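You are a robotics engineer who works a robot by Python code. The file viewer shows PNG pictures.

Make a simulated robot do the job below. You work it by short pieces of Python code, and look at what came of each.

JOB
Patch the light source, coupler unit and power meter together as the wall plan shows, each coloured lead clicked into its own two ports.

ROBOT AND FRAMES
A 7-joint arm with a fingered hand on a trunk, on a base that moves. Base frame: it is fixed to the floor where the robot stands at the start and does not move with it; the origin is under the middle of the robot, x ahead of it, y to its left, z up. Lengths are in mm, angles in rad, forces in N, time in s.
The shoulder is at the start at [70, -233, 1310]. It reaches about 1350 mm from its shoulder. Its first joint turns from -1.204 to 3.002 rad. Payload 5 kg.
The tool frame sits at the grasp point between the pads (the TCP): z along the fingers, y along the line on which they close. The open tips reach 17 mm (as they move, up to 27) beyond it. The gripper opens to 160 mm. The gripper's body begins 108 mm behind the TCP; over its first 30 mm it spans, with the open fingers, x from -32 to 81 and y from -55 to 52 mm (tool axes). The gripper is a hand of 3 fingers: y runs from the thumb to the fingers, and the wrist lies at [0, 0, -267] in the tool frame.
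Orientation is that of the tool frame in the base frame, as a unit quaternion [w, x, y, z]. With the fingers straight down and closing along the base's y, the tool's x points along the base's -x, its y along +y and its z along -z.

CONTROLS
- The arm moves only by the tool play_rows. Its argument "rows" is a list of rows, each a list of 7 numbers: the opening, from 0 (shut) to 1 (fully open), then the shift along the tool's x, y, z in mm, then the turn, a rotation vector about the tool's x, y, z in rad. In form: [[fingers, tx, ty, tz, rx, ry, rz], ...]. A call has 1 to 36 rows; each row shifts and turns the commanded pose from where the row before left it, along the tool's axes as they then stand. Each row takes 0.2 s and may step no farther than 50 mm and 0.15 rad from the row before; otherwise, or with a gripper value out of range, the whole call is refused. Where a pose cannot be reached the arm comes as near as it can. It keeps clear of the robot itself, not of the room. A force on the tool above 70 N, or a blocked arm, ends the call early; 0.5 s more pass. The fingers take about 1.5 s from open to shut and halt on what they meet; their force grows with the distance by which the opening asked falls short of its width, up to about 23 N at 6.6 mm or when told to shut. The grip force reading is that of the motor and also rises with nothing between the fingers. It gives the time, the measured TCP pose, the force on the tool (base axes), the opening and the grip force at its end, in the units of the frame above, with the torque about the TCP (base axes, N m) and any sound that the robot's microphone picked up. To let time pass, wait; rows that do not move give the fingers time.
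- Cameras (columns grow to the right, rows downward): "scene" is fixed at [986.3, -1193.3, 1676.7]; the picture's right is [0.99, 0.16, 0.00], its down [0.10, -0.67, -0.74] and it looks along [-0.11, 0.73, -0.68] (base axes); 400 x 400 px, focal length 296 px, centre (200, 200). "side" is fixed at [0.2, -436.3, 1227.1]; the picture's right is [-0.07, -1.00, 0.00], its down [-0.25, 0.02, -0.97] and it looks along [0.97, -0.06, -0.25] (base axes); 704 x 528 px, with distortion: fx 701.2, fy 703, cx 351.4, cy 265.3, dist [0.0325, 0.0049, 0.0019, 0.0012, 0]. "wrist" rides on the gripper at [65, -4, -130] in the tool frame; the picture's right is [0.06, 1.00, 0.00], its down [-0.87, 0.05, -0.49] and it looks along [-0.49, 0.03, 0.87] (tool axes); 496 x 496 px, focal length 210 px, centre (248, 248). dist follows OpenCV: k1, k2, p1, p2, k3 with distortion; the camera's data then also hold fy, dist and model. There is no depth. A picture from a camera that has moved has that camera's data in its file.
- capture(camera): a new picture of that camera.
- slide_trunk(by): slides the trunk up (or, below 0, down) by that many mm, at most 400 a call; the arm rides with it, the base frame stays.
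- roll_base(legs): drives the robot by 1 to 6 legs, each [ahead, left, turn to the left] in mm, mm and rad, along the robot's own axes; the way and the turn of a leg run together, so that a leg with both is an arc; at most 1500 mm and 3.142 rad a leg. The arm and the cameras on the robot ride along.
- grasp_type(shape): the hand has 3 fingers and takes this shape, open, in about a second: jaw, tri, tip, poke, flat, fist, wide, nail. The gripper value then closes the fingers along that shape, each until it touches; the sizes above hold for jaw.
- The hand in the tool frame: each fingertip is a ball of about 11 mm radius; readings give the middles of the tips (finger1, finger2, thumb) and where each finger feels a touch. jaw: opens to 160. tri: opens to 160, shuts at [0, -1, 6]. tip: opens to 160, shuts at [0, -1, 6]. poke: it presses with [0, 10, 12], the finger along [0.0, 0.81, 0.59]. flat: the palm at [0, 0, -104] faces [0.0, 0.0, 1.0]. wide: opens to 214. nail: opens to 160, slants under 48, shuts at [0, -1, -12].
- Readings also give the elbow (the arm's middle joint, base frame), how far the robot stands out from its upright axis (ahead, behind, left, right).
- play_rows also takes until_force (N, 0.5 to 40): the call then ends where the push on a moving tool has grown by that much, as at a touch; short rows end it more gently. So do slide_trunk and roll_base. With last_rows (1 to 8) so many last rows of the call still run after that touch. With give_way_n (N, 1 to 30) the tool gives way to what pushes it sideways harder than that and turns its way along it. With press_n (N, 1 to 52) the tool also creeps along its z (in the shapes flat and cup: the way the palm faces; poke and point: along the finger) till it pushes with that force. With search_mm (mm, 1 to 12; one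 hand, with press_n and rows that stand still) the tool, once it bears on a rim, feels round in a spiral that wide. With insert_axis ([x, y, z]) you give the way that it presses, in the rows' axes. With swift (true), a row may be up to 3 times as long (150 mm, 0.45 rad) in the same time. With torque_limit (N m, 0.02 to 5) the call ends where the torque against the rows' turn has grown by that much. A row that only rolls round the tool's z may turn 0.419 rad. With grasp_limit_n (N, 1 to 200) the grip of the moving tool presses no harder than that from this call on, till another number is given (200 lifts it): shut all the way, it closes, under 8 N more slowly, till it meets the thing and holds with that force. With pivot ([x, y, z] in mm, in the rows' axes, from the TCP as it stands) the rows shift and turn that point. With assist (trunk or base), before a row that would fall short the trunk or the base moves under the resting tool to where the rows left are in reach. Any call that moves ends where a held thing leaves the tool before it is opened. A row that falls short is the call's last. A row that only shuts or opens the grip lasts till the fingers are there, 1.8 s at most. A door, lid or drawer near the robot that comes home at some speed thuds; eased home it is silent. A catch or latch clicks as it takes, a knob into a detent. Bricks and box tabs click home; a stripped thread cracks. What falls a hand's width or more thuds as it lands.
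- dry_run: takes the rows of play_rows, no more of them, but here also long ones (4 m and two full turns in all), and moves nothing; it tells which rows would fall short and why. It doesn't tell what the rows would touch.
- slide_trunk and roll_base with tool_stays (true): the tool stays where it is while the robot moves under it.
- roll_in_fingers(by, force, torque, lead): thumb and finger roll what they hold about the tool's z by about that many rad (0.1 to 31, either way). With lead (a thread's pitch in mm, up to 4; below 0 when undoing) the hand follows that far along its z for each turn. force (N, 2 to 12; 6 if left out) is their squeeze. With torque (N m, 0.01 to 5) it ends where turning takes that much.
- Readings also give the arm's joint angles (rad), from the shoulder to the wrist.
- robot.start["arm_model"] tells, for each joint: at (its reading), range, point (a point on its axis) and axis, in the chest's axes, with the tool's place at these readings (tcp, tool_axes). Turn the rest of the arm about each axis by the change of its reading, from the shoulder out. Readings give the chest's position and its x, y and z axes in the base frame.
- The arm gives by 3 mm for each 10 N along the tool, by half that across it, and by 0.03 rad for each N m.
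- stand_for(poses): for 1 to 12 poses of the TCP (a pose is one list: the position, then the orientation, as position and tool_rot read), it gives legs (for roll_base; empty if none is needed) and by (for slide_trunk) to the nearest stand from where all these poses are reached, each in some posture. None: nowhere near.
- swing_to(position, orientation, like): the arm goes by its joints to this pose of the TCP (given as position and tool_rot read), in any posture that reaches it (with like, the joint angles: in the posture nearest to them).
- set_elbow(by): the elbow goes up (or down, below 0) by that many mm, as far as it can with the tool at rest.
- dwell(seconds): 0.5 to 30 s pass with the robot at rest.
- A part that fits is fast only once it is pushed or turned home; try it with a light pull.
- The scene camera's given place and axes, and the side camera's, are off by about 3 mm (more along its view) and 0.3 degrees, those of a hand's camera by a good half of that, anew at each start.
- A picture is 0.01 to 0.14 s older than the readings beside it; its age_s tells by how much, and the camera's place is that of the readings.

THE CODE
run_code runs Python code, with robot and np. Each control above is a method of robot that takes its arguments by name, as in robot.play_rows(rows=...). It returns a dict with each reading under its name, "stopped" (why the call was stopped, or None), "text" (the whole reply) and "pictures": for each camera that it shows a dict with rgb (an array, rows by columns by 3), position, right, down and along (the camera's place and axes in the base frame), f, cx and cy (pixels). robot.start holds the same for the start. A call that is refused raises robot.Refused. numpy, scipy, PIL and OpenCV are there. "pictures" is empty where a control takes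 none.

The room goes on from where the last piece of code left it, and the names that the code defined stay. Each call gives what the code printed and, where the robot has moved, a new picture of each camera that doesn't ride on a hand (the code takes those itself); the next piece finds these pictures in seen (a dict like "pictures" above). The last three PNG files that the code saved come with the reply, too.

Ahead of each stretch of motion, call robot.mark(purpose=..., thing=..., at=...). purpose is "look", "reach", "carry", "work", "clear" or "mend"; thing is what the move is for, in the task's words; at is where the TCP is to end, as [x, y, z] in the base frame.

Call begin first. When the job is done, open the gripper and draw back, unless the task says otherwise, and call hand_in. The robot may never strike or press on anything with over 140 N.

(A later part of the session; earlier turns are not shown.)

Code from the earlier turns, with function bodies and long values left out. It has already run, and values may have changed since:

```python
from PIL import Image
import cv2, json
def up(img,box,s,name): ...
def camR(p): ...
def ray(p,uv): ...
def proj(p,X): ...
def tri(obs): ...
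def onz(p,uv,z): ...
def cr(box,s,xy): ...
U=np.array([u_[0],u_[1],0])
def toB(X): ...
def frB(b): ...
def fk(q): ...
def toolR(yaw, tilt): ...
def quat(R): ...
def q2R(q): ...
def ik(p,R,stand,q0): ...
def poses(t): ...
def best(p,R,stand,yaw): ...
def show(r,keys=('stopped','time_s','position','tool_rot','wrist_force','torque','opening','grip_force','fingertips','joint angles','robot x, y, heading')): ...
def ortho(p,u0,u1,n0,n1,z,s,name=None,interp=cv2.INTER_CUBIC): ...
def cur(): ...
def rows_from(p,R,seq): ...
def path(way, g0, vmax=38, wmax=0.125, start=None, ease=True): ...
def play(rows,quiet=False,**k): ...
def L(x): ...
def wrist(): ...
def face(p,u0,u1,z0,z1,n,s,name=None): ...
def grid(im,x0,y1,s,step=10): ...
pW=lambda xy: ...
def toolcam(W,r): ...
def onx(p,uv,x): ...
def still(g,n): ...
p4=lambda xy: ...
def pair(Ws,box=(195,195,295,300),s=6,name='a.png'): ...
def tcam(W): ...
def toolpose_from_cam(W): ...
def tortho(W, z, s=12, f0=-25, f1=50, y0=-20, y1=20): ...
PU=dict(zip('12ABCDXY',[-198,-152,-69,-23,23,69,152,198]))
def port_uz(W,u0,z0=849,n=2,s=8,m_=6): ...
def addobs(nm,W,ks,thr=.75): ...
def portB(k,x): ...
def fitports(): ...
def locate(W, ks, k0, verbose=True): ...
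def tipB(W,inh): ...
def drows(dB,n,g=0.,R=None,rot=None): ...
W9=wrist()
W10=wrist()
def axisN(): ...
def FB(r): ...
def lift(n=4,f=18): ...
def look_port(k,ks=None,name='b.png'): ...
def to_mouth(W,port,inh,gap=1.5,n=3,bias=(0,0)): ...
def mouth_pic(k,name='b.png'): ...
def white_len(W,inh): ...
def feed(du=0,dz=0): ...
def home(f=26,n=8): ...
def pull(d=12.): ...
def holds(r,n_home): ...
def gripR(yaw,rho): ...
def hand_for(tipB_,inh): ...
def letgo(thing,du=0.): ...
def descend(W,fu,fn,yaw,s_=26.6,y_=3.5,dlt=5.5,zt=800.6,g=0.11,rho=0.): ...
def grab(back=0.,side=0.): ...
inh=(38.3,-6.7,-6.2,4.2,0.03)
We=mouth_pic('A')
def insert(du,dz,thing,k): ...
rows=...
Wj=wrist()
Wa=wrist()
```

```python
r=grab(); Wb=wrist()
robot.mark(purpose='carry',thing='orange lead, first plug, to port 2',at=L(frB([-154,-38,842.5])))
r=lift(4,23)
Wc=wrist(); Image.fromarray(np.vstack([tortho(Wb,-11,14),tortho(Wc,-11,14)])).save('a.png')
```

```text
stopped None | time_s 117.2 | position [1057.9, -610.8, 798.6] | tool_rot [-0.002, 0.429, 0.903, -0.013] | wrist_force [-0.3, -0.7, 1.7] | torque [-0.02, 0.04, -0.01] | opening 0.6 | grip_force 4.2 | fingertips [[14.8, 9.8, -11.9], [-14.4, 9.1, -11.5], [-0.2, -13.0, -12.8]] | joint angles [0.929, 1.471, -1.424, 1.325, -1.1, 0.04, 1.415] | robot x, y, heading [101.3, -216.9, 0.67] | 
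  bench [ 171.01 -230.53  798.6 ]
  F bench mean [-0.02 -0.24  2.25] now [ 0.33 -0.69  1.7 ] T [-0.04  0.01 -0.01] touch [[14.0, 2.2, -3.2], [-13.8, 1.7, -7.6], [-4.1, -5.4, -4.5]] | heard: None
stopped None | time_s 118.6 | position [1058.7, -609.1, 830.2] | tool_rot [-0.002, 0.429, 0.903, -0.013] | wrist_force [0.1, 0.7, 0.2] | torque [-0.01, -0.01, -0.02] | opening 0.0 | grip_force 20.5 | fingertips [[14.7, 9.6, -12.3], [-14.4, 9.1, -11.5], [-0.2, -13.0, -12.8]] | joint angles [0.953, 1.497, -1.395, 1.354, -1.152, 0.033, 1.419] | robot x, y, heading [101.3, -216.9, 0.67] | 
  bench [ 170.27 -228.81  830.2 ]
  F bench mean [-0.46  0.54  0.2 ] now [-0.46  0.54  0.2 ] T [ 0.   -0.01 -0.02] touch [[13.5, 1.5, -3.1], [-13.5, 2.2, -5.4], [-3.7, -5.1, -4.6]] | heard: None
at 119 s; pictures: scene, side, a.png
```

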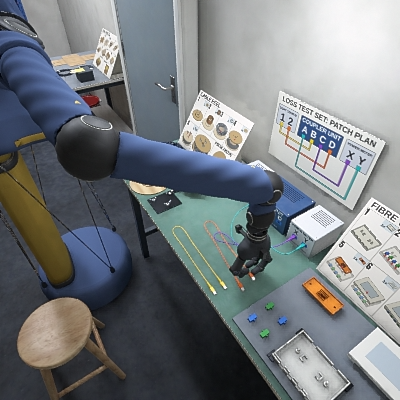

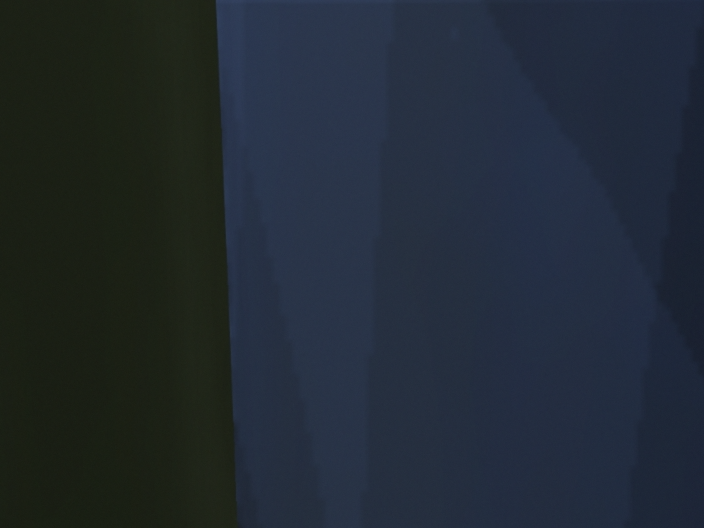

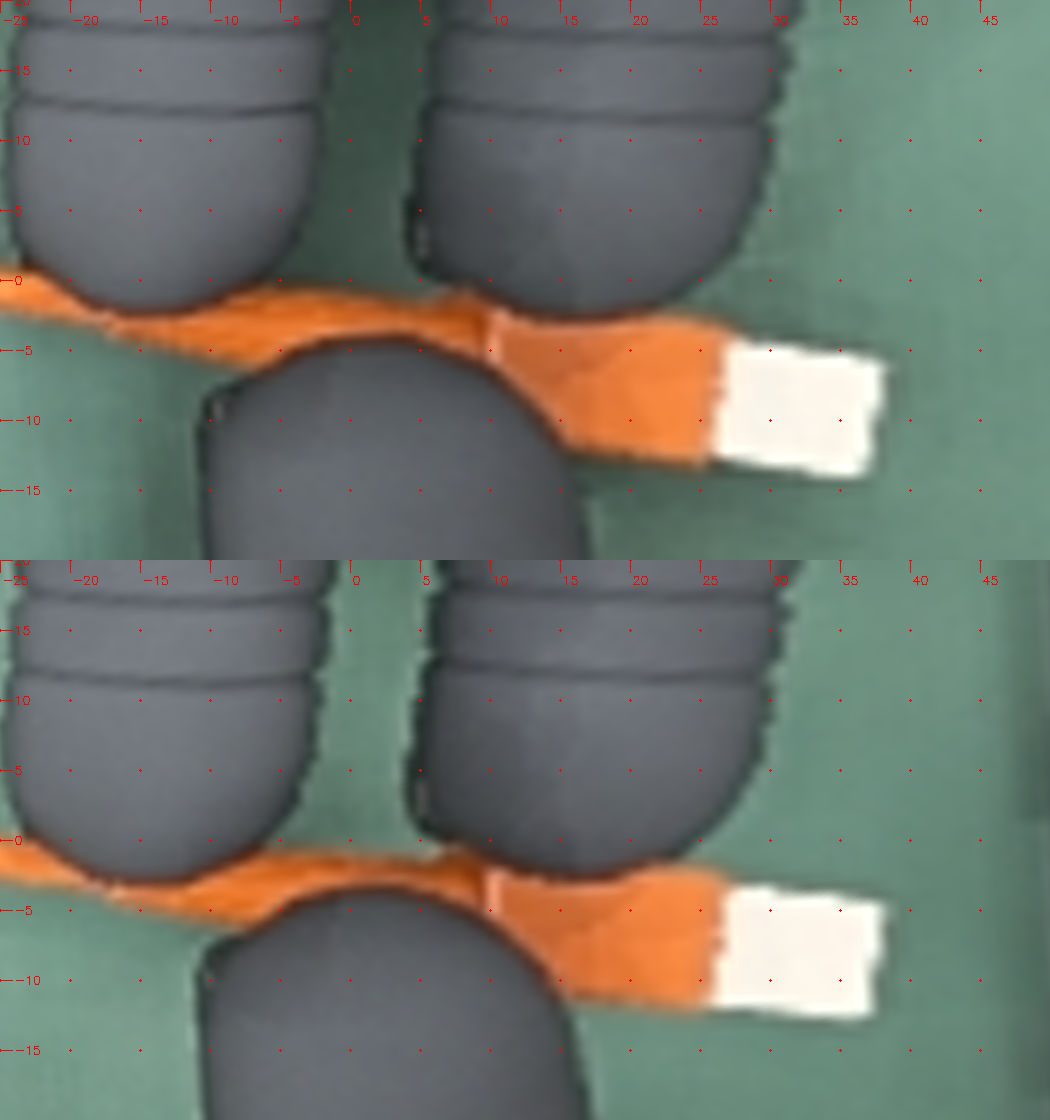

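```python
inh=(38.2,-7.6,-6.2,5.4,0.035)
p,R=hand_for([-150.7,2.5-15,848.3],inh); print(toB(p))
rows=path([(frB([115,-190,895]),gripR(32,.03),0),(frB([-30,-130,920]),gripR(72,.03),0),(frB([-135,-95,885]),gripR(93,.035),0),(frB([-154,-72,848]),gripR(95.4,.035),0),(p,R,0)],0,vmax=30,wmax=.13)
print(len(rows),robot.dry_run(rows=rows)['text'])
r=play(rows); FB(r)
Wd=look_port('2','12'); up(Wd['rgb'],(0,0,496,496),2,'a.png')
```

```text
[-154.45  -51.22  841.84]
18 every row is in reach
fingertips at the last pose, as now bent (base frame): [[960.0, -252.0, 854.0], [980.0, -231.0, 854.0], [986.0, -257.0, 856.0]]
stopped None | time_s 122.7 | position [974.6, -248.3, 841.8] | tool_rot [0.006, -0.395, 0.918, -0.013] | wrist_force [-0.1, -0.3, -0.2] | torque [-0.02, 0.0, -0.01] | opening 0.0 | grip_force 22.9 | fingertips [[14.8, 8.8, -12.2], [-14.2, 10.1, -11.2], [-0.2, -13.0, -12.8]] | joint angles [1.086, 1.185, -1.37, 1.688, -1.347, -0.239, 0.323] | robot x, y, heading [101.3, -216.9, 0.67] | 
  bench [-155.95  -53.22  841.8 ]
  F bench mean [ 0.16 -0.27 -0.2 ] now [ 0.16 -0.27 -0.2 ] T [-0.01 -0.01 -0.01] touch [[13.2, 1.7, -3.1], [-13.0, 2.3, -4.9], [-3.5, -5.2, -4.2]] | heard: None
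port at n=2.5 [-150.82  847.      0.95]
  1 -196.95 848.0 0.96
  2 -150.82 848.0 0.95
  port 2 [-150.86    1.4   848.12] sd [0.11 0.41 0.42] res [-0.35  0.01  0.33  0.1  -1.1 ]
tip (array([-152.38,  -13.09,  847.92]), array([89.77,  0.19]))
at 123 s; pictures: scene, side, b.png, a.png
```

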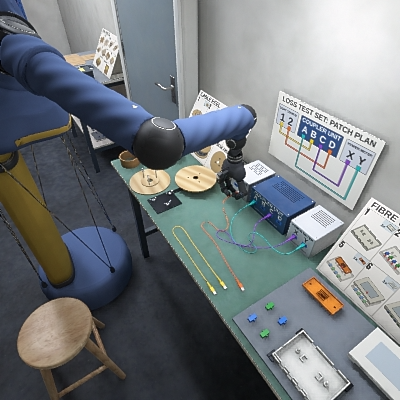

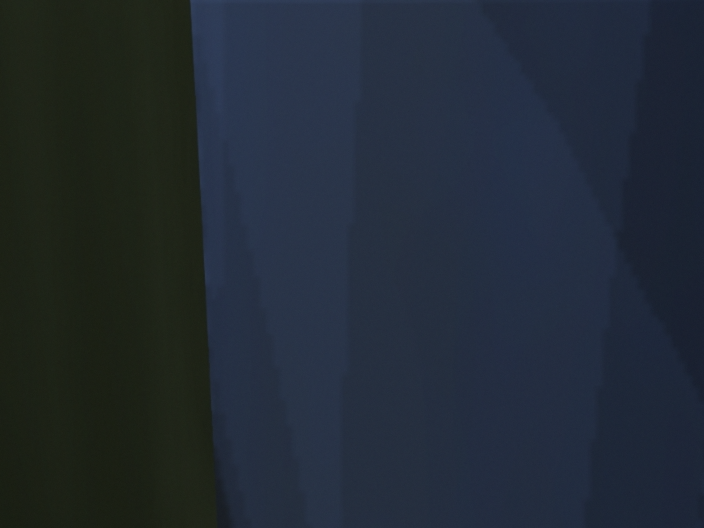

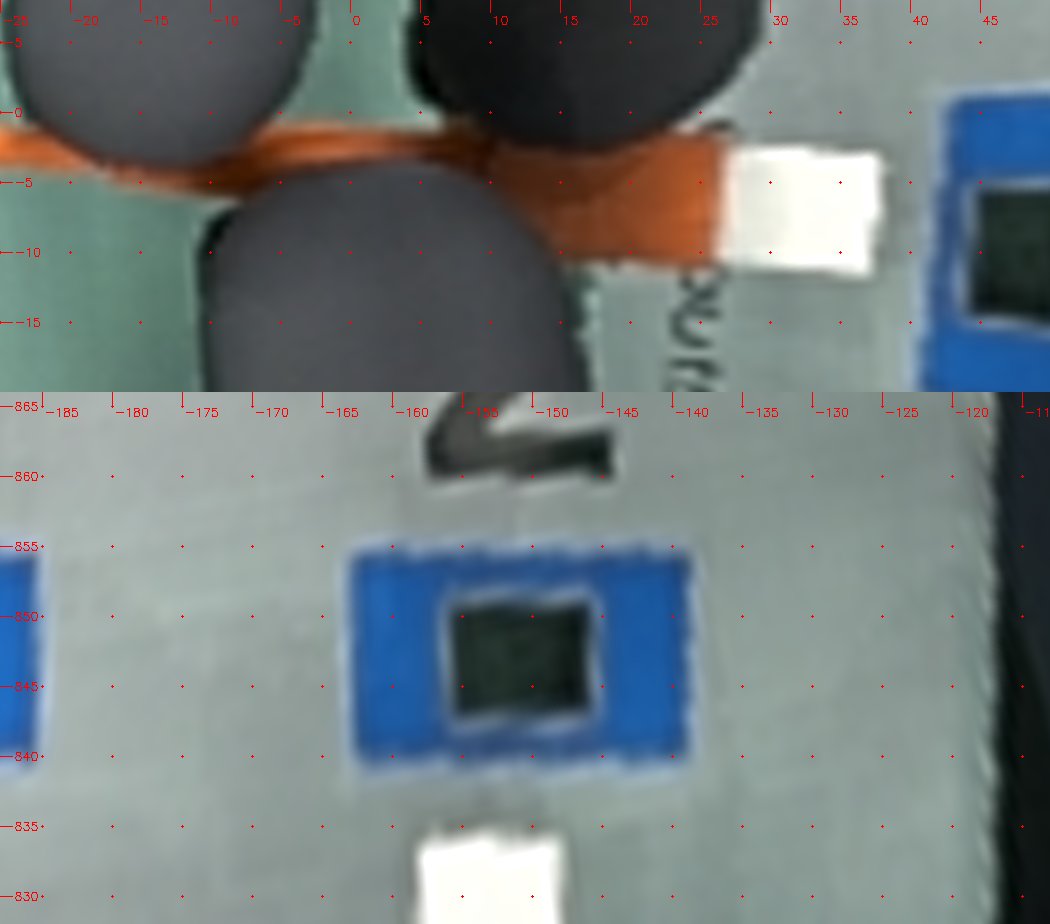

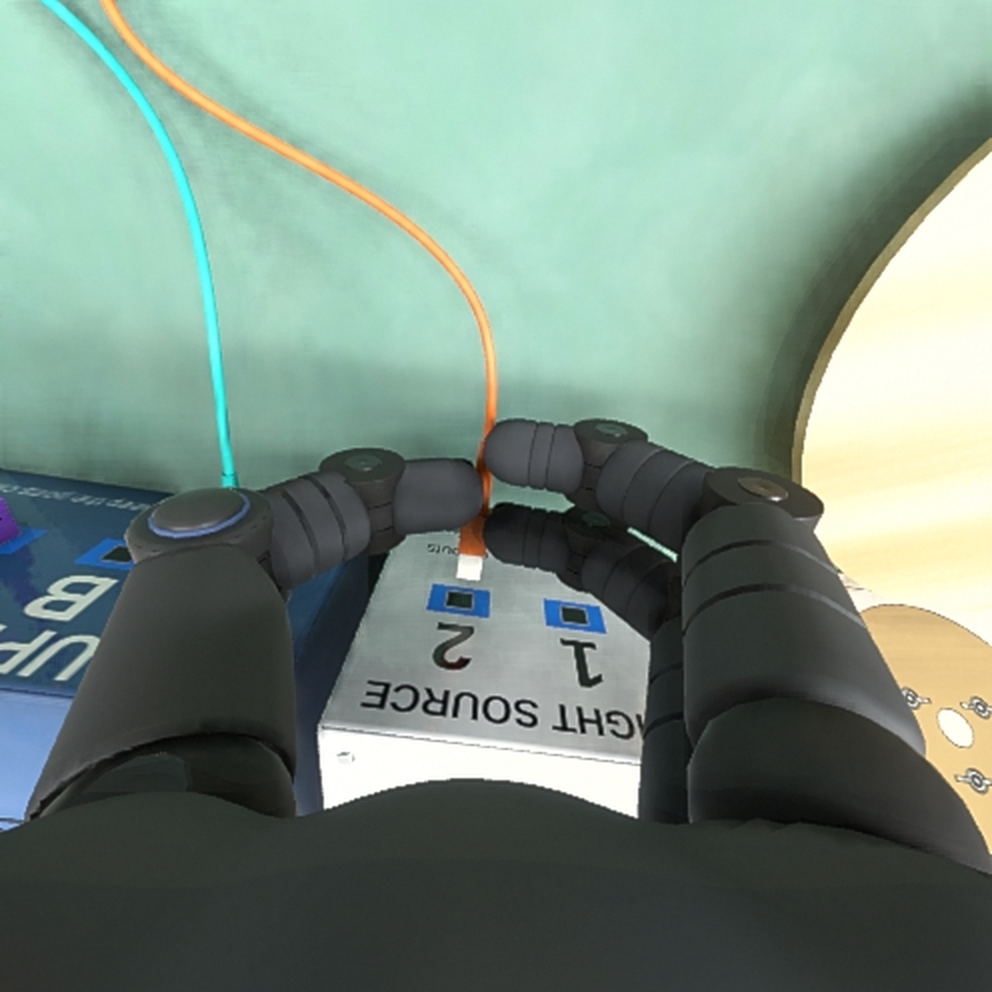

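```python
def mouth_err(W,k,zc=None):
    s=10; u0=PU[k]-18; im=face(W,u0,u0+39,836,860,2.5,s).astype(float)
    f=im[...,2]-im[...,0]; m=im.min(2)
    # nose: brightest neutral patch
    mid=m[:,int(16*s):int(23*s)].mean(1); pk=mid[int(8*s):].max()
    rows_=np.where(mid[int(5*s):]>0.7*pk)[0]+int(5*s); top=rows_.min()
    band=slice(top+int(1.2*s),top+int(4.5*s))
    pm=m[band].mean(0); pf=f[band].mean(0)
    c=int(19.5*s); seg=pm[c-int(9*s):c+int(9*s)]; th=(seg.max()+np.percentile(seg,20))/2; idx=np.where(seg>th)[0]+c-int(9*s)
    nose=u0+(idx.min()+idx.max()+1)/2/s
    g=np.gradient(cv2.GaussianBlur(im[band].mean(0)[:,2].reshape(1,-1)-1.0*im[band].mean(0)[:,0].reshape(1,-1),(0,0),5)[0])
    a=int(4.5*s)+np.argmax(g[int(4.5*s):int(10.5*s)]); b=int(28.5*s)+np.argmin(g[int(28.5*s):int(34.5*s)])
    port=u0+(a+b+1)/2/s
    print(f'nose u {nose:.2f} w {(idx.max()-idx.min())/s:.1f} top z {860-top/s:.1f} | flange u {port:.2f} w {(b-a)/s:.1f}')
    return port-nose,(b-a)/s,(idx.max()-idx.min())/s
print('check on A',mouth_err(We,'A'),'C',mouth_err(W9,'C'),mouth_err(W10,'C'))
inh=(38.1,-7.1,-6.2,4.6,0.035)
r=to_mouth(Wd,(-150.85,1.6,847.9),inh,bias=(0.2,0))
We=mouth_pic('2'); du,fw,nw=mouth_err(We,'2')
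if abs(du)<1.6 and abs(fw-24)<1 and abs(nw-9)<1.2:
    ok=insert(du*.9,0,'orange lead, first plug, into port 2','2')
```

```text
nose u -66.20 w 9.1 top z 849.3 | flange u -67.10 w 24.3
nose u 21.40 w 8.9 top z 848.3 | flange u 23.25 w 24.4
nose u 25.40 w 8.7 top z 851.6 | flange u 24.90 w 23.9
check on A (np.float64(-0.8999999999999915), np.float64(24.3), np.float64(9.1)) C (np.float64(1.8500000000000014), np.float64(24.4), np.float64(8.9)) (np.float64(-0.5), np.float64(23.9), np.float64(8.7))
move [ 1.88 13.37 -0.03] turn [-0.22 -0.2  -0.56]
stopped None | time_s 123.6 | position [987.4, -239.7, 842.2] | tool_rot [0.006, -0.394, 0.919, -0.015] | wrist_force [-0.6, 0.5, 0.6] | torque [0.01, 0.0, 0.05] | opening 0.0 | grip_force 22.8 | fingertips [[14.8, 8.8, -12.2], [-14.2, 10.1, -11.2], [-0.2, -13.0, -12.8]] | joint angles [1.155, 1.168, -1.447, 1.66, -1.339, -0.222, 0.323] | robot x, y, heading [101.3, -216.9, 0.67] | 
  bench [-153.93  -37.93  842.2 ]
  F bench mean [-0.77 -0.12  0.6 ] now [-0.77 -0.12  0.6 ] T [0.01 0.01 0.05] touch [[12.4, 0.5, -3.0], [-12.4, 1.7, -5.0], [-4.4, -4.7, -4.1]] | heard: None
tip (array([-150.09,    1.84,  848.42]), array([90.46, -0.16]))
nose u -149.90 w 8.9 top z 851.8 | flange u -150.60 w 23.5
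  F bench mean [-1.15 -7.65 -0.7 ] now [-1.15 -7.65 -0.7 ] T [ 0.06 -0.04  0.06] touch [[12.7, 1.4, -2.7], [-12.6, 1.3, -6.0], [-4.1, -5.3, -4.7]] | heard: None
white [  5.6 146.   26.7  32.2]
stopped None | time_s 126.6 | position [999.1, -232.6, 842.3] | tool_rot [0.004, -0.395, 0.919, -0.018] | wrist_force [-19.7, -13.3, 3.5] | torque [0.05, -0.11, -0.02] | opening 0.0 | grip_force 23.0 | fingertips [[14.8, 8.8, -12.2], [-15.2, 11.2, -10.9], [-0.1, -11.7, -13.9]] | joint angles [1.161, 1.136, -1.443, 1.611, -1.351, -0.216, 0.305] | robot x, y, heading [101.2, -216.9, 0.67] | 
  bench [-151.52  -24.46  842.3 ]
  F bench mean [ -1.14 -17.57   1.95] now [ -3.06 -23.57   3.5 ] T [ 0.12 -0.04 -0.02] touch [[13.9, 1.3, -3.9], [-12.7, 3.4, -5.7], [-4.0, -3.7, -4.7]] | heard: snap
stopped None | time_s 127.9 | position [997.8, -231.2, 843.7] | tool_rot [0.006, -0.393, 0.919, -0.018] | wrist_force [6.6, 4.8, -1.2] | torque [-0.09, 0.11, -0.05] | opening 0.0 | grip_force 23.2 | fingertips [[14.8, 8.8, -12.2], [-14.5, 9.8, -10.5], [-0.1, -12.6, -12.9]] | joint angles [1.213, 1.15, -1.513, 1.635, -1.325, -0.201, 0.325] | robot x, y, heading [101.4, -216.8, 0.672] | 
  bench [-153.43  -24.51  843.7 ]
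  F bench mean [ 1.55  7.3  -0.94] now [ 0.77  8.12 -1.2 ] T [-0.14  0.01 -0.05] touch [[13.6, 0.9, -4.2], [-11.8, 1.3, -5.8], [-3.4, -5.3, -4.8]] | heard: None
holds True
at 128 s; pictures: scene, side, b.png, a.png
```

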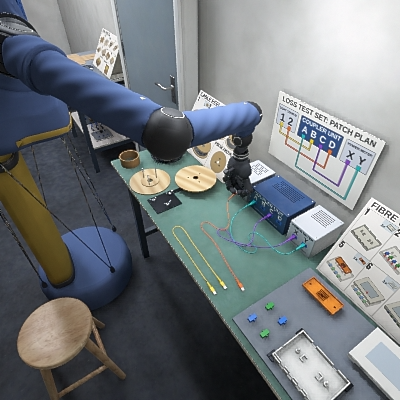

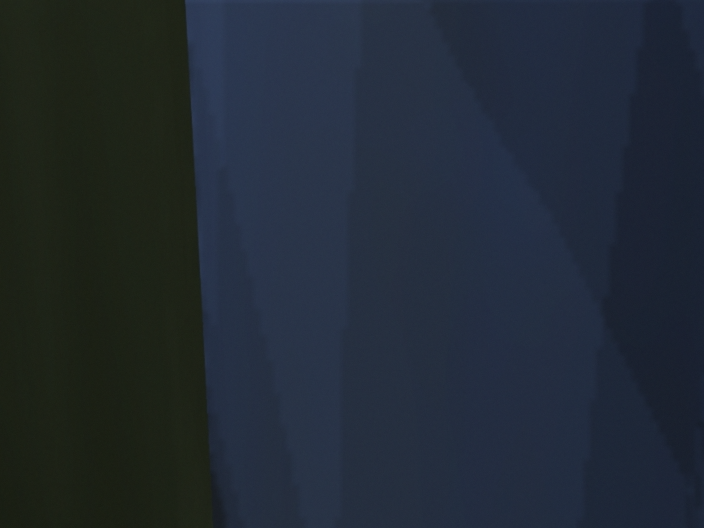

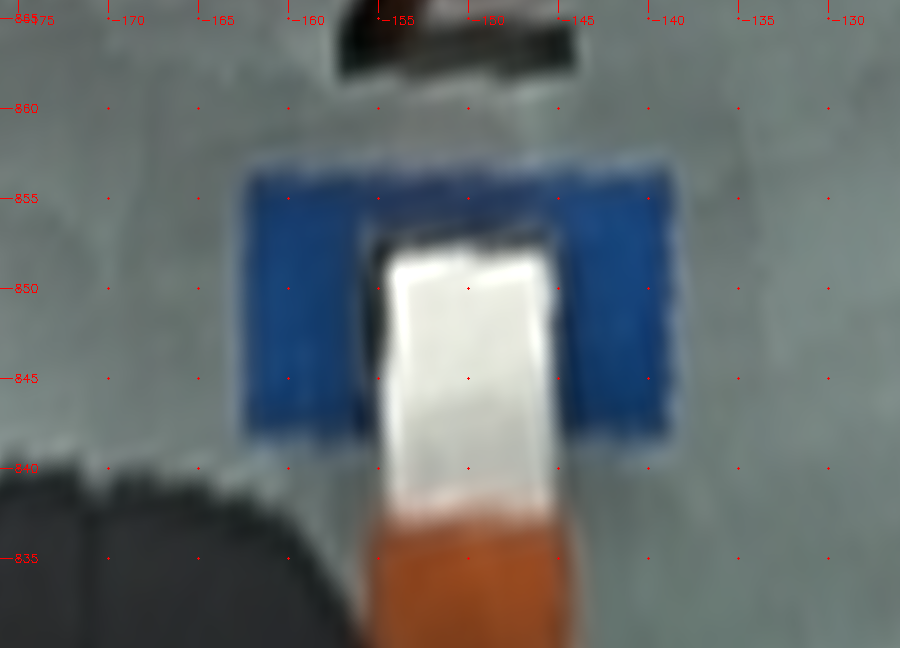

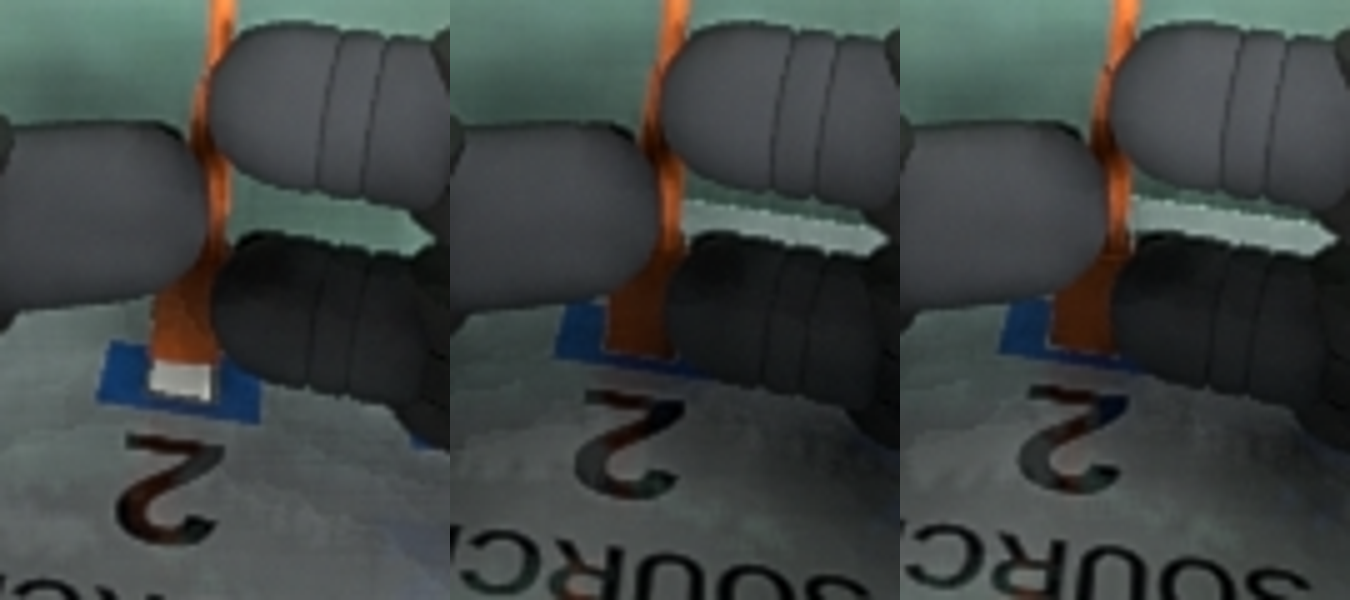

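```python
r=letgo('orange lead, first plug',0.3)
robot.mark(purpose='reach',thing='orange lead, second plug',at=L(frB([167,-265,799])))
rows=path([(frB([-90,-100,915]),toolR(74,0),0.095),(frB([110,-235,885]),gripR(14,-.02),0.095),(frB([168.5,-266,836]),gripR(-2.5,-.035),0.095)],0.09,vmax=42)
print(len(rows),robot.dry_run(rows=rows)['text']); r=play(rows)
Wj=wrist(); up(Wj['rgb'],(0,0,496,496),2,'a.png')
Image.fromarray(grid(ortho(Wj,125,225,-305,-240,810.5,10),125,-240,10)).save('b.png')
```

```text
F bench mean [ 0.67 -0.45  0.4 ] now [ 0.67 -0.45  0.4 ] T [ 0.01 -0.01 -0.01] touch None | heard: None
15 every row is in reach
fingertips at the last pose, as now bent (base frame): [[1031.0, -611.0, 848.0], [1050.0, -634.0, 848.0], [1011.0, -646.0, 847.0]]
stopped None | time_s 134.3 | position [1027.9, -632.8, 835.0] | tool_rot [0.006, 0.432, 0.902, 0.016] | wrist_force [-0.5, -0.1, 0.0] | torque [-0.03, 0.02, -0.02] | opening 15.0 | grip_force 0.0 | fingertips [[14.3, 17.7, -12.2], [-14.5, 18.4, -11.8], [0.2, -19.4, -12.4]] | joint angles [0.981, 1.602, -1.491, 1.47, -1.031, 0.068, 1.452] | robot x, y, heading [101.3, -216.9, 0.67] | 
  bench [ 167.67 -267.58  835.  ]
at 134 s; pictures: scene, side, a.png, b.png
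```

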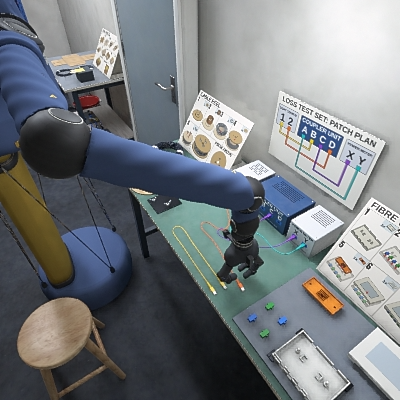

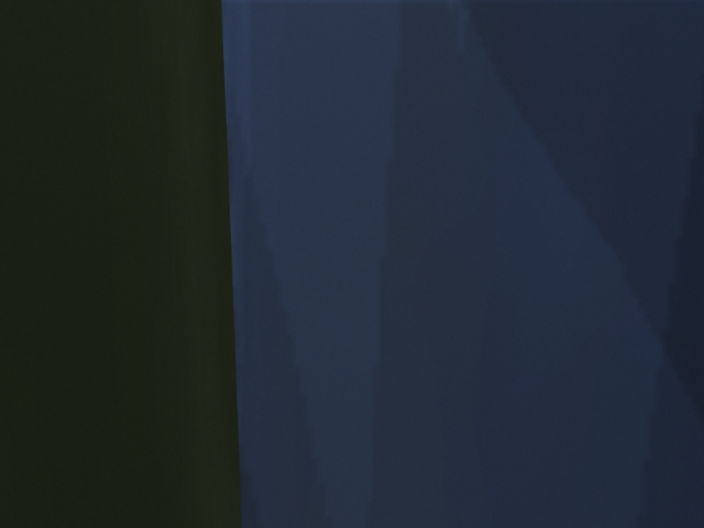

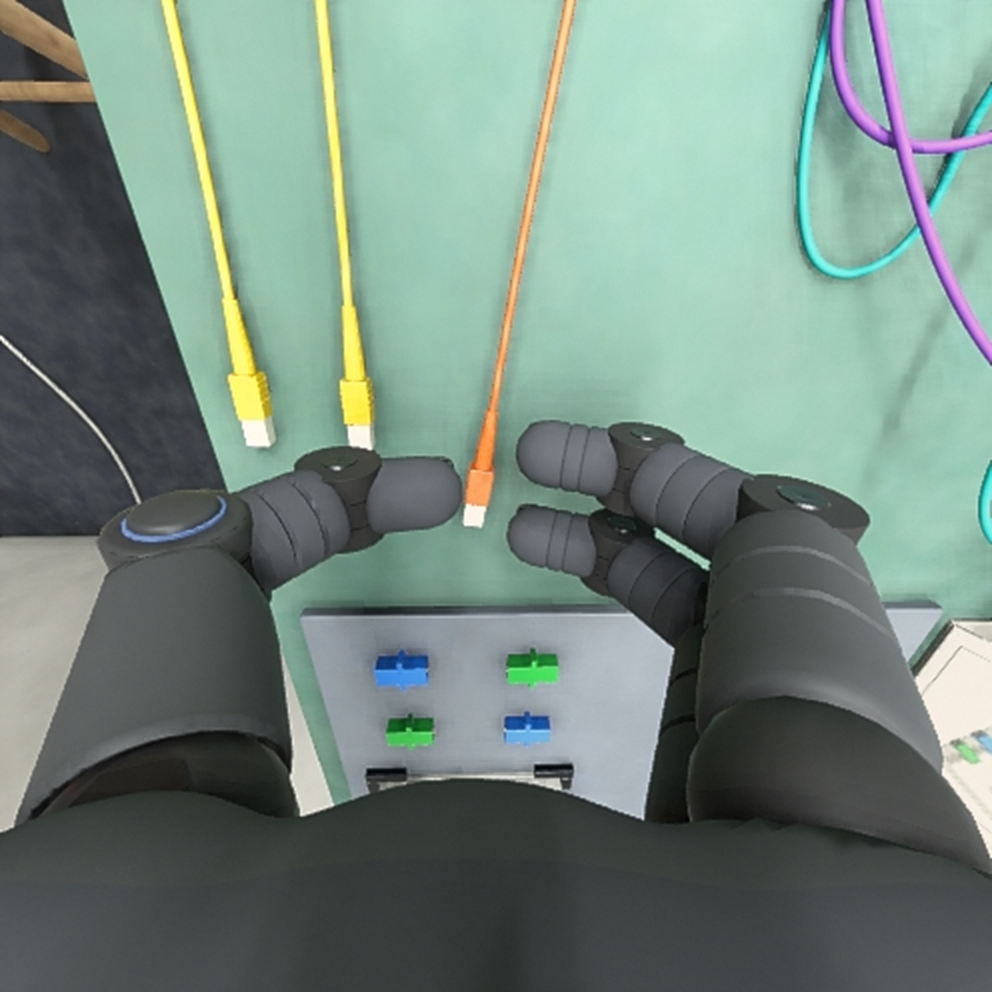

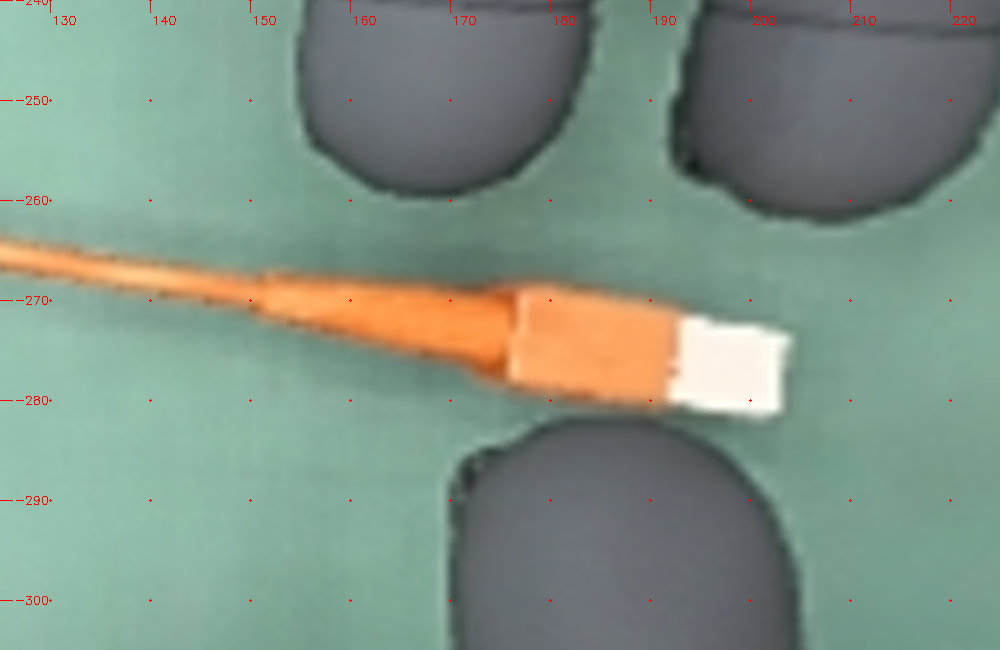

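```python
r=descend(Wj,192.4,-275.8,-8.5,s_=27.0,y_=3.2,g=0.092,rho=-0.05,zt=801.2)
Wa=wrist(); Image.fromarray(tortho(Wa,-10.7,14)).save('a.png'); print(toB(toolpose_from_cam(Wa)[0]))
```

```text
descend by [ -0.51   0.6  -33.4 ]
  F bench mean [0.36 1.01 1.2 ] now [0.36 1.01 1.2 ] T [-0.05  0.    0.02] touch [None, None, [1.1, -46.0, -6.9]] | heard: None
stopped None | time_s 136.6 | position [1027.7, -633.4, 802.1] | tool_rot [0.014, 0.434, 0.9, 0.02] | wrist_force [0.2, -0.5, 2.5] | torque [-0.09, 0.07, -0.03] | opening 15.1 | grip_force 0.1 | fingertips [[14.3, 17.7, -12.2], [-14.5, 18.4, -11.8], [0.3, -20.1, -12.4]] | joint angles [0.941, 1.581, -1.517, 1.454, -0.948, 0.059, 1.466] | robot x, y, heading [101.3, -216.9, 0.67] | 
  bench [ 167.99 -268.13  802.1 ]
  F bench mean [ 0.12 -0.18  2.58] now [ 0.51 -0.18  2.5 ] T [-0.11 -0.02 -0.03] touch [None, None, [0.5, -46.7, -6.8]] | heard: None
[ 168.63 -268.42  802.3 ]
at 137 s; pictures: scene, side, a.png
```

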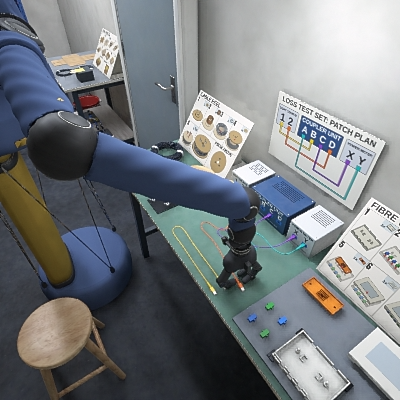

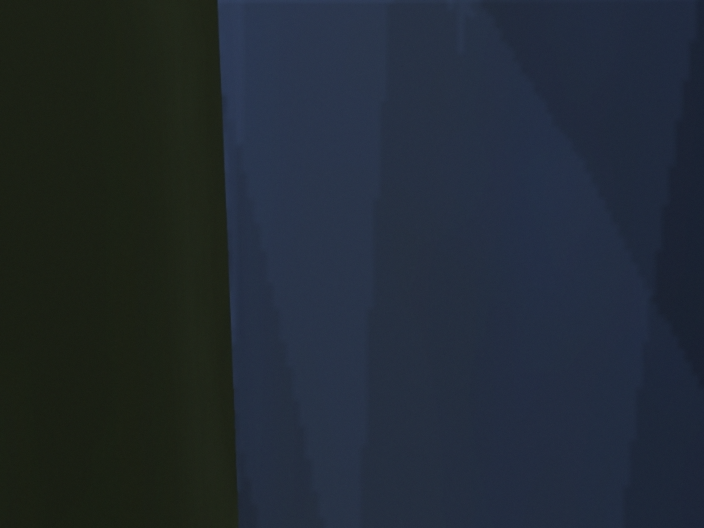

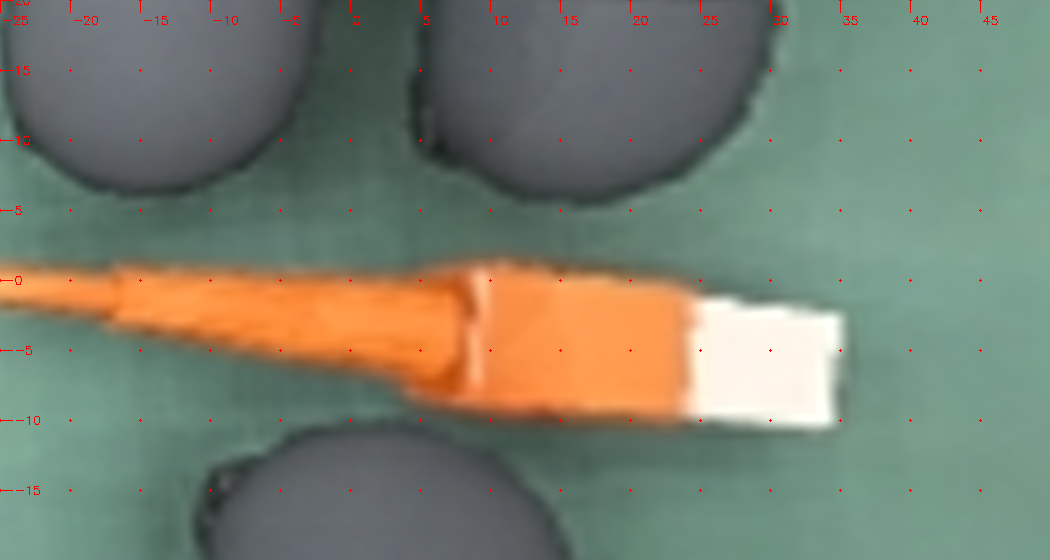

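```python
r=play([[0.07,0,3.5,0,0.015,0,0]]+still(0.07,6),press_n=3); FB(r)
Wa=wrist(); Image.fromarray(tortho(Wa,-10.7,14)).save('a.png'); print(toB(toolpose_from_cam(Wa)[0]))
```

```text
stopped None | time_s 138.2 | position [1030.9, -630.4, 798.4] | tool_rot [0.009, 0.438, 0.899, 0.017] | wrist_force [0.2, -0.8, 2.6] | torque [-0.06, 0.07, 0.04] | opening 10.7 | grip_force 0.0 | fingertips [[14.1, 16.2, -11.0], [-14.3, 16.6, -11.8], [0.4, -17.3, -12.8]] | joint angles [0.941, 1.566, -1.513, 1.435, -0.962, 0.065, 1.47] | robot x, y, heading [101.3, -216.9, 0.67] | 
  bench [ 167.85 -263.74  798.4 ]
  F bench mean [ 0.   -0.01  0.82] now [ 0.73 -0.38  2.6 ] T [-0.09  0.    0.04] touch [None, None, [-0.5, -18.0, -1.2]] | heard: None
[ 167.31 -264.65  798.9 ]
at 138 s; pictures: scene, side, a.png
```

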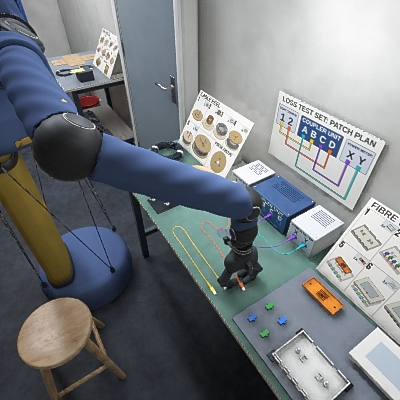

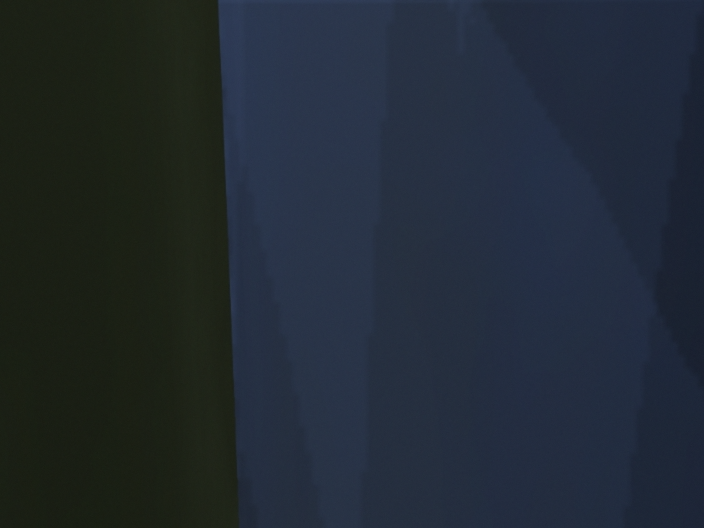

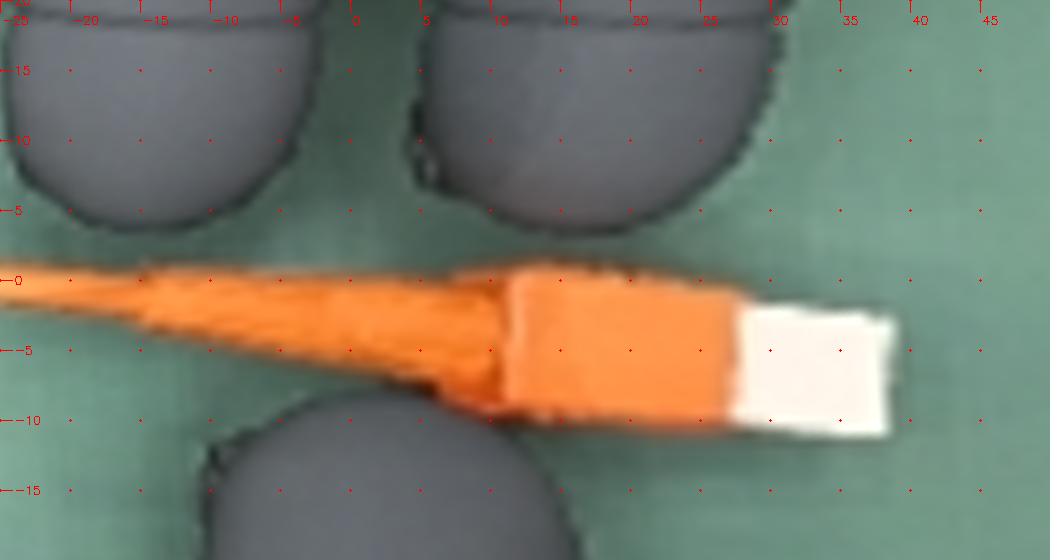

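```python
r=grab(-1.0); Wb=wrist()
robot.mark(purpose='carry',thing='orange lead, second plug, to port D',at=L(frB([66,-38,842.5])))
r=lift(4,23)
Wc=wrist(); Image.fromarray(np.vstack([tortho(Wb,-10.8,14),tortho(Wc,-10.8,14)])).save('a.png')
```

```text
stopped None | time_s 139.8 | position [1032.1, -632.5, 798.3] | tool_rot [0.009, 0.438, 0.899, 0.017] | wrist_force [-0.2, 0.7, 1.7] | torque [-0.02, -0.01, 0.0] | opening 1.3 | grip_force 4.5 | fingertips [[14.9, 9.7, -12.4], [-14.8, 9.6, -12.1], [0.1, -13.6, -14.2]] | joint angles [0.939, 1.566, -1.513, 1.433, -0.96, 0.066, 1.47] | robot x, y, heading [101.3, -216.9, 0.67] | 
  bench [ 170.22 -264.23  798.3 ]
  F bench mean [-0.64 -0.04  2.56] now [-0.66  0.31  1.7 ] T [-0.01 -0.02  0.  ] touch [[13.0, 1.8, -5.0], [-14.3, 1.8, -9.4], [-3.3, -7.2, -5.6]] | heard: None
stopped None | time_s 141.3 | position [1030.3, -633.7, 830.1] | tool_rot [0.009, 0.438, 0.899, 0.018] | wrist_force [0.4, -0.1, 0.5] | torque [-0.03, 0.01, 0.01] | opening 0.1 | grip_force 12.3 | fingertips [[15.4, 9.4, -12.1], [-14.8, 9.6, -12.1], [-0.6, -13.1, -12.6]] | joint angles [0.958, 1.599, -1.478, 1.468, -1.012, 0.063, 1.468] | robot x, y, heading [101.3, -216.9, 0.67] | 
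  bench [ 169.93 -266.38  830.1 ]
  F bench mean [0.34 0.23 0.5 ] now [0.34 0.23 0.5 ] T [-0.03 -0.02  0.01] touch [[13.1, 0.1, -3.3], [-13.7, 1.9, -6.6], [-4.3, -3.6, -4.7]] | heard: None
at 141 s; pictures: scene, side, a.png
```

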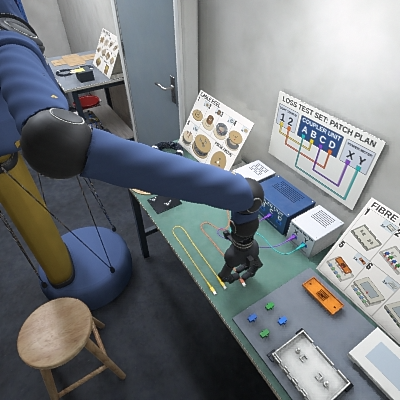

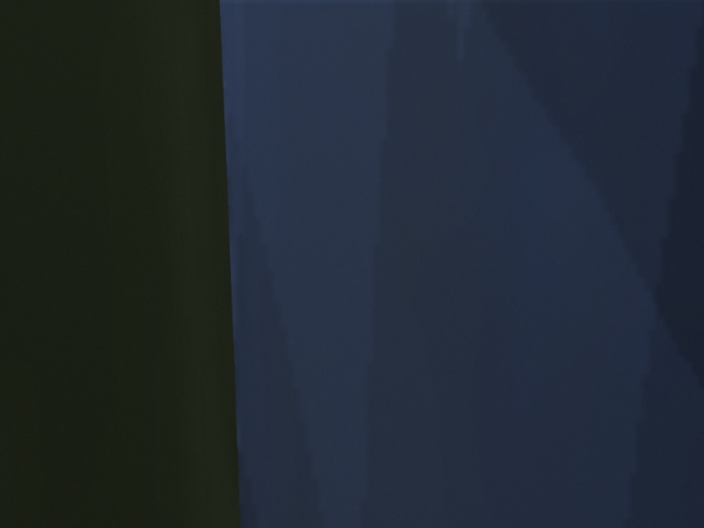

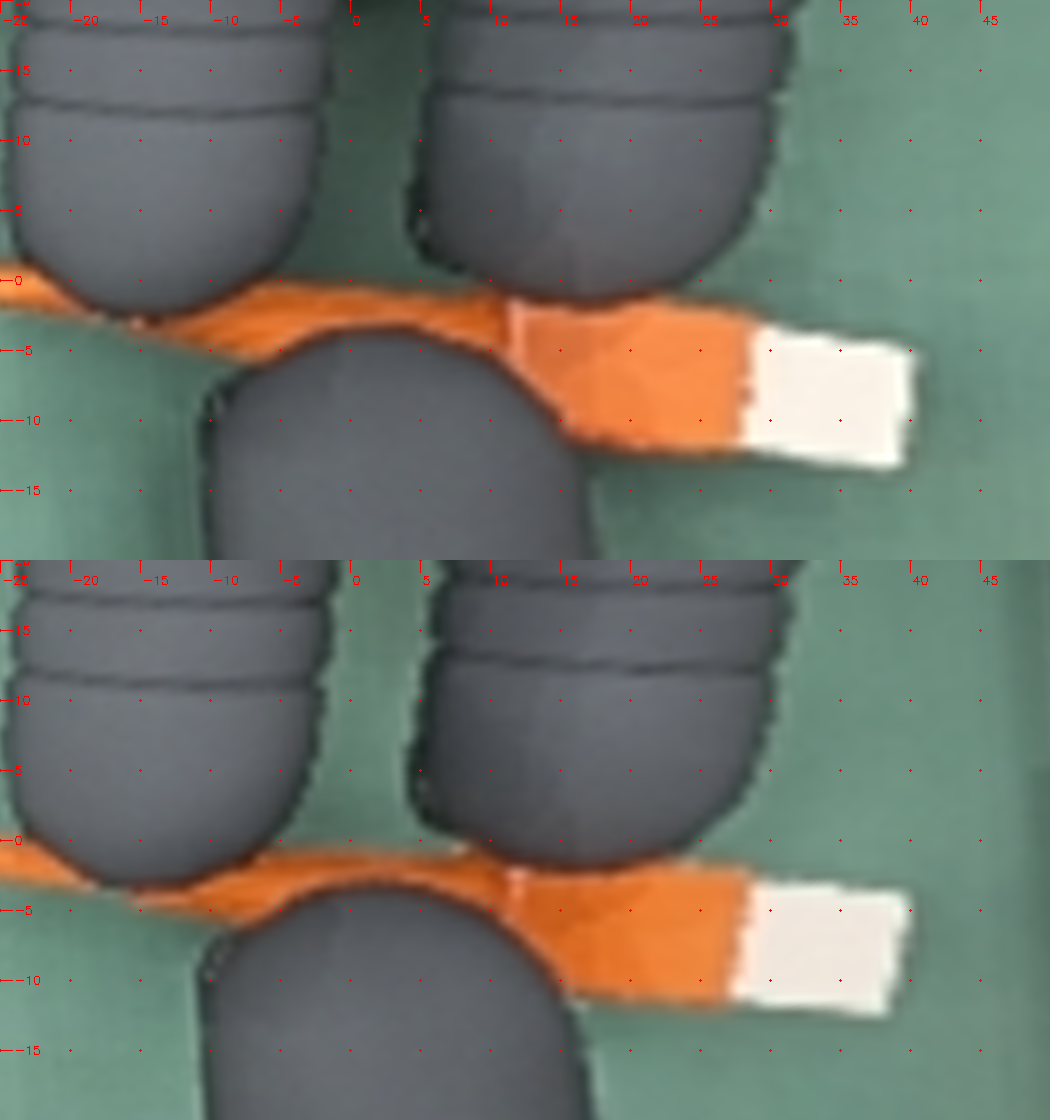

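```python
inh=(39.6,-7.4,-6.1,4.8,-0.025)
p,R=hand_for([70.3,2.5-15,848.3],inh); print(toB(p))
rows=path([(frB([140,-205,885]),gripR(30,-.03),0),(frB([82,-105,900]),gripR(80,-.03),0),(frB([67,-65,862]),gripR(94.8,-.025),0),(p,R,0)],0,vmax=28,wmax=.13)
print(len(rows),robot.dry_run(rows=rows)['text'])
r=play(rows); FB(r)
Wd=look_port('D','DXY'); up(Wd['rgb'],(0,0,496,496),2,'a.png')
```

```text
[ 66.09 -52.59 842.39]
16 every row is in reach
fingertips at the last pose, as now bent (base frame): [[1104.0, -417.0, 853.0], [1124.0, -395.0, 853.0], [1130.0, -421.0, 854.0]]
stopped None | time_s 145.1 | position [1119.9, -412.3, 842.6] | tool_rot [-0.004, -0.394, 0.919, 0.011] | wrist_force [0.0, -0.3, 1.5] | torque [0.06, -0.02, 0.02] | opening 0.1 | grip_force 22.9 | fingertips [[15.7, 8.4, -12.0], [-14.2, 10.1, -11.3], [0.1, -12.1, -13.4]] | joint angles [1.141, 1.253, -1.414, 1.262, -1.29, -0.033, -0.147] | robot x, y, heading [101.3, -216.9, 0.672] | 
  bench [ 63.16 -52.73 842.6 ]
  F bench mean [ 0.22 -0.2   1.5 ] now [ 0.22 -0.2   1.5 ] T [0.05 0.03 0.02] touch [[12.1, 0.6, -2.4], [-13.2, 2.2, -4.8], [-3.7, -3.6, -4.1]] | heard: None
port at n=2.5 [ 70.17 848.88   0.96]
  D 70.18 849.88 0.97
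  X 154.18 851.75 0.1
  Y 198.18 855.0 0.08
  port D [ 70.13   2.5  848.84] sd [0.13 1.   1.05] res [-0.  0.  0.]
tip (array([ 67.31, -11.62, 847.77]), array([90.13, -0.15]))
at 145 s; pictures: scene, side, b.png, a.png
```

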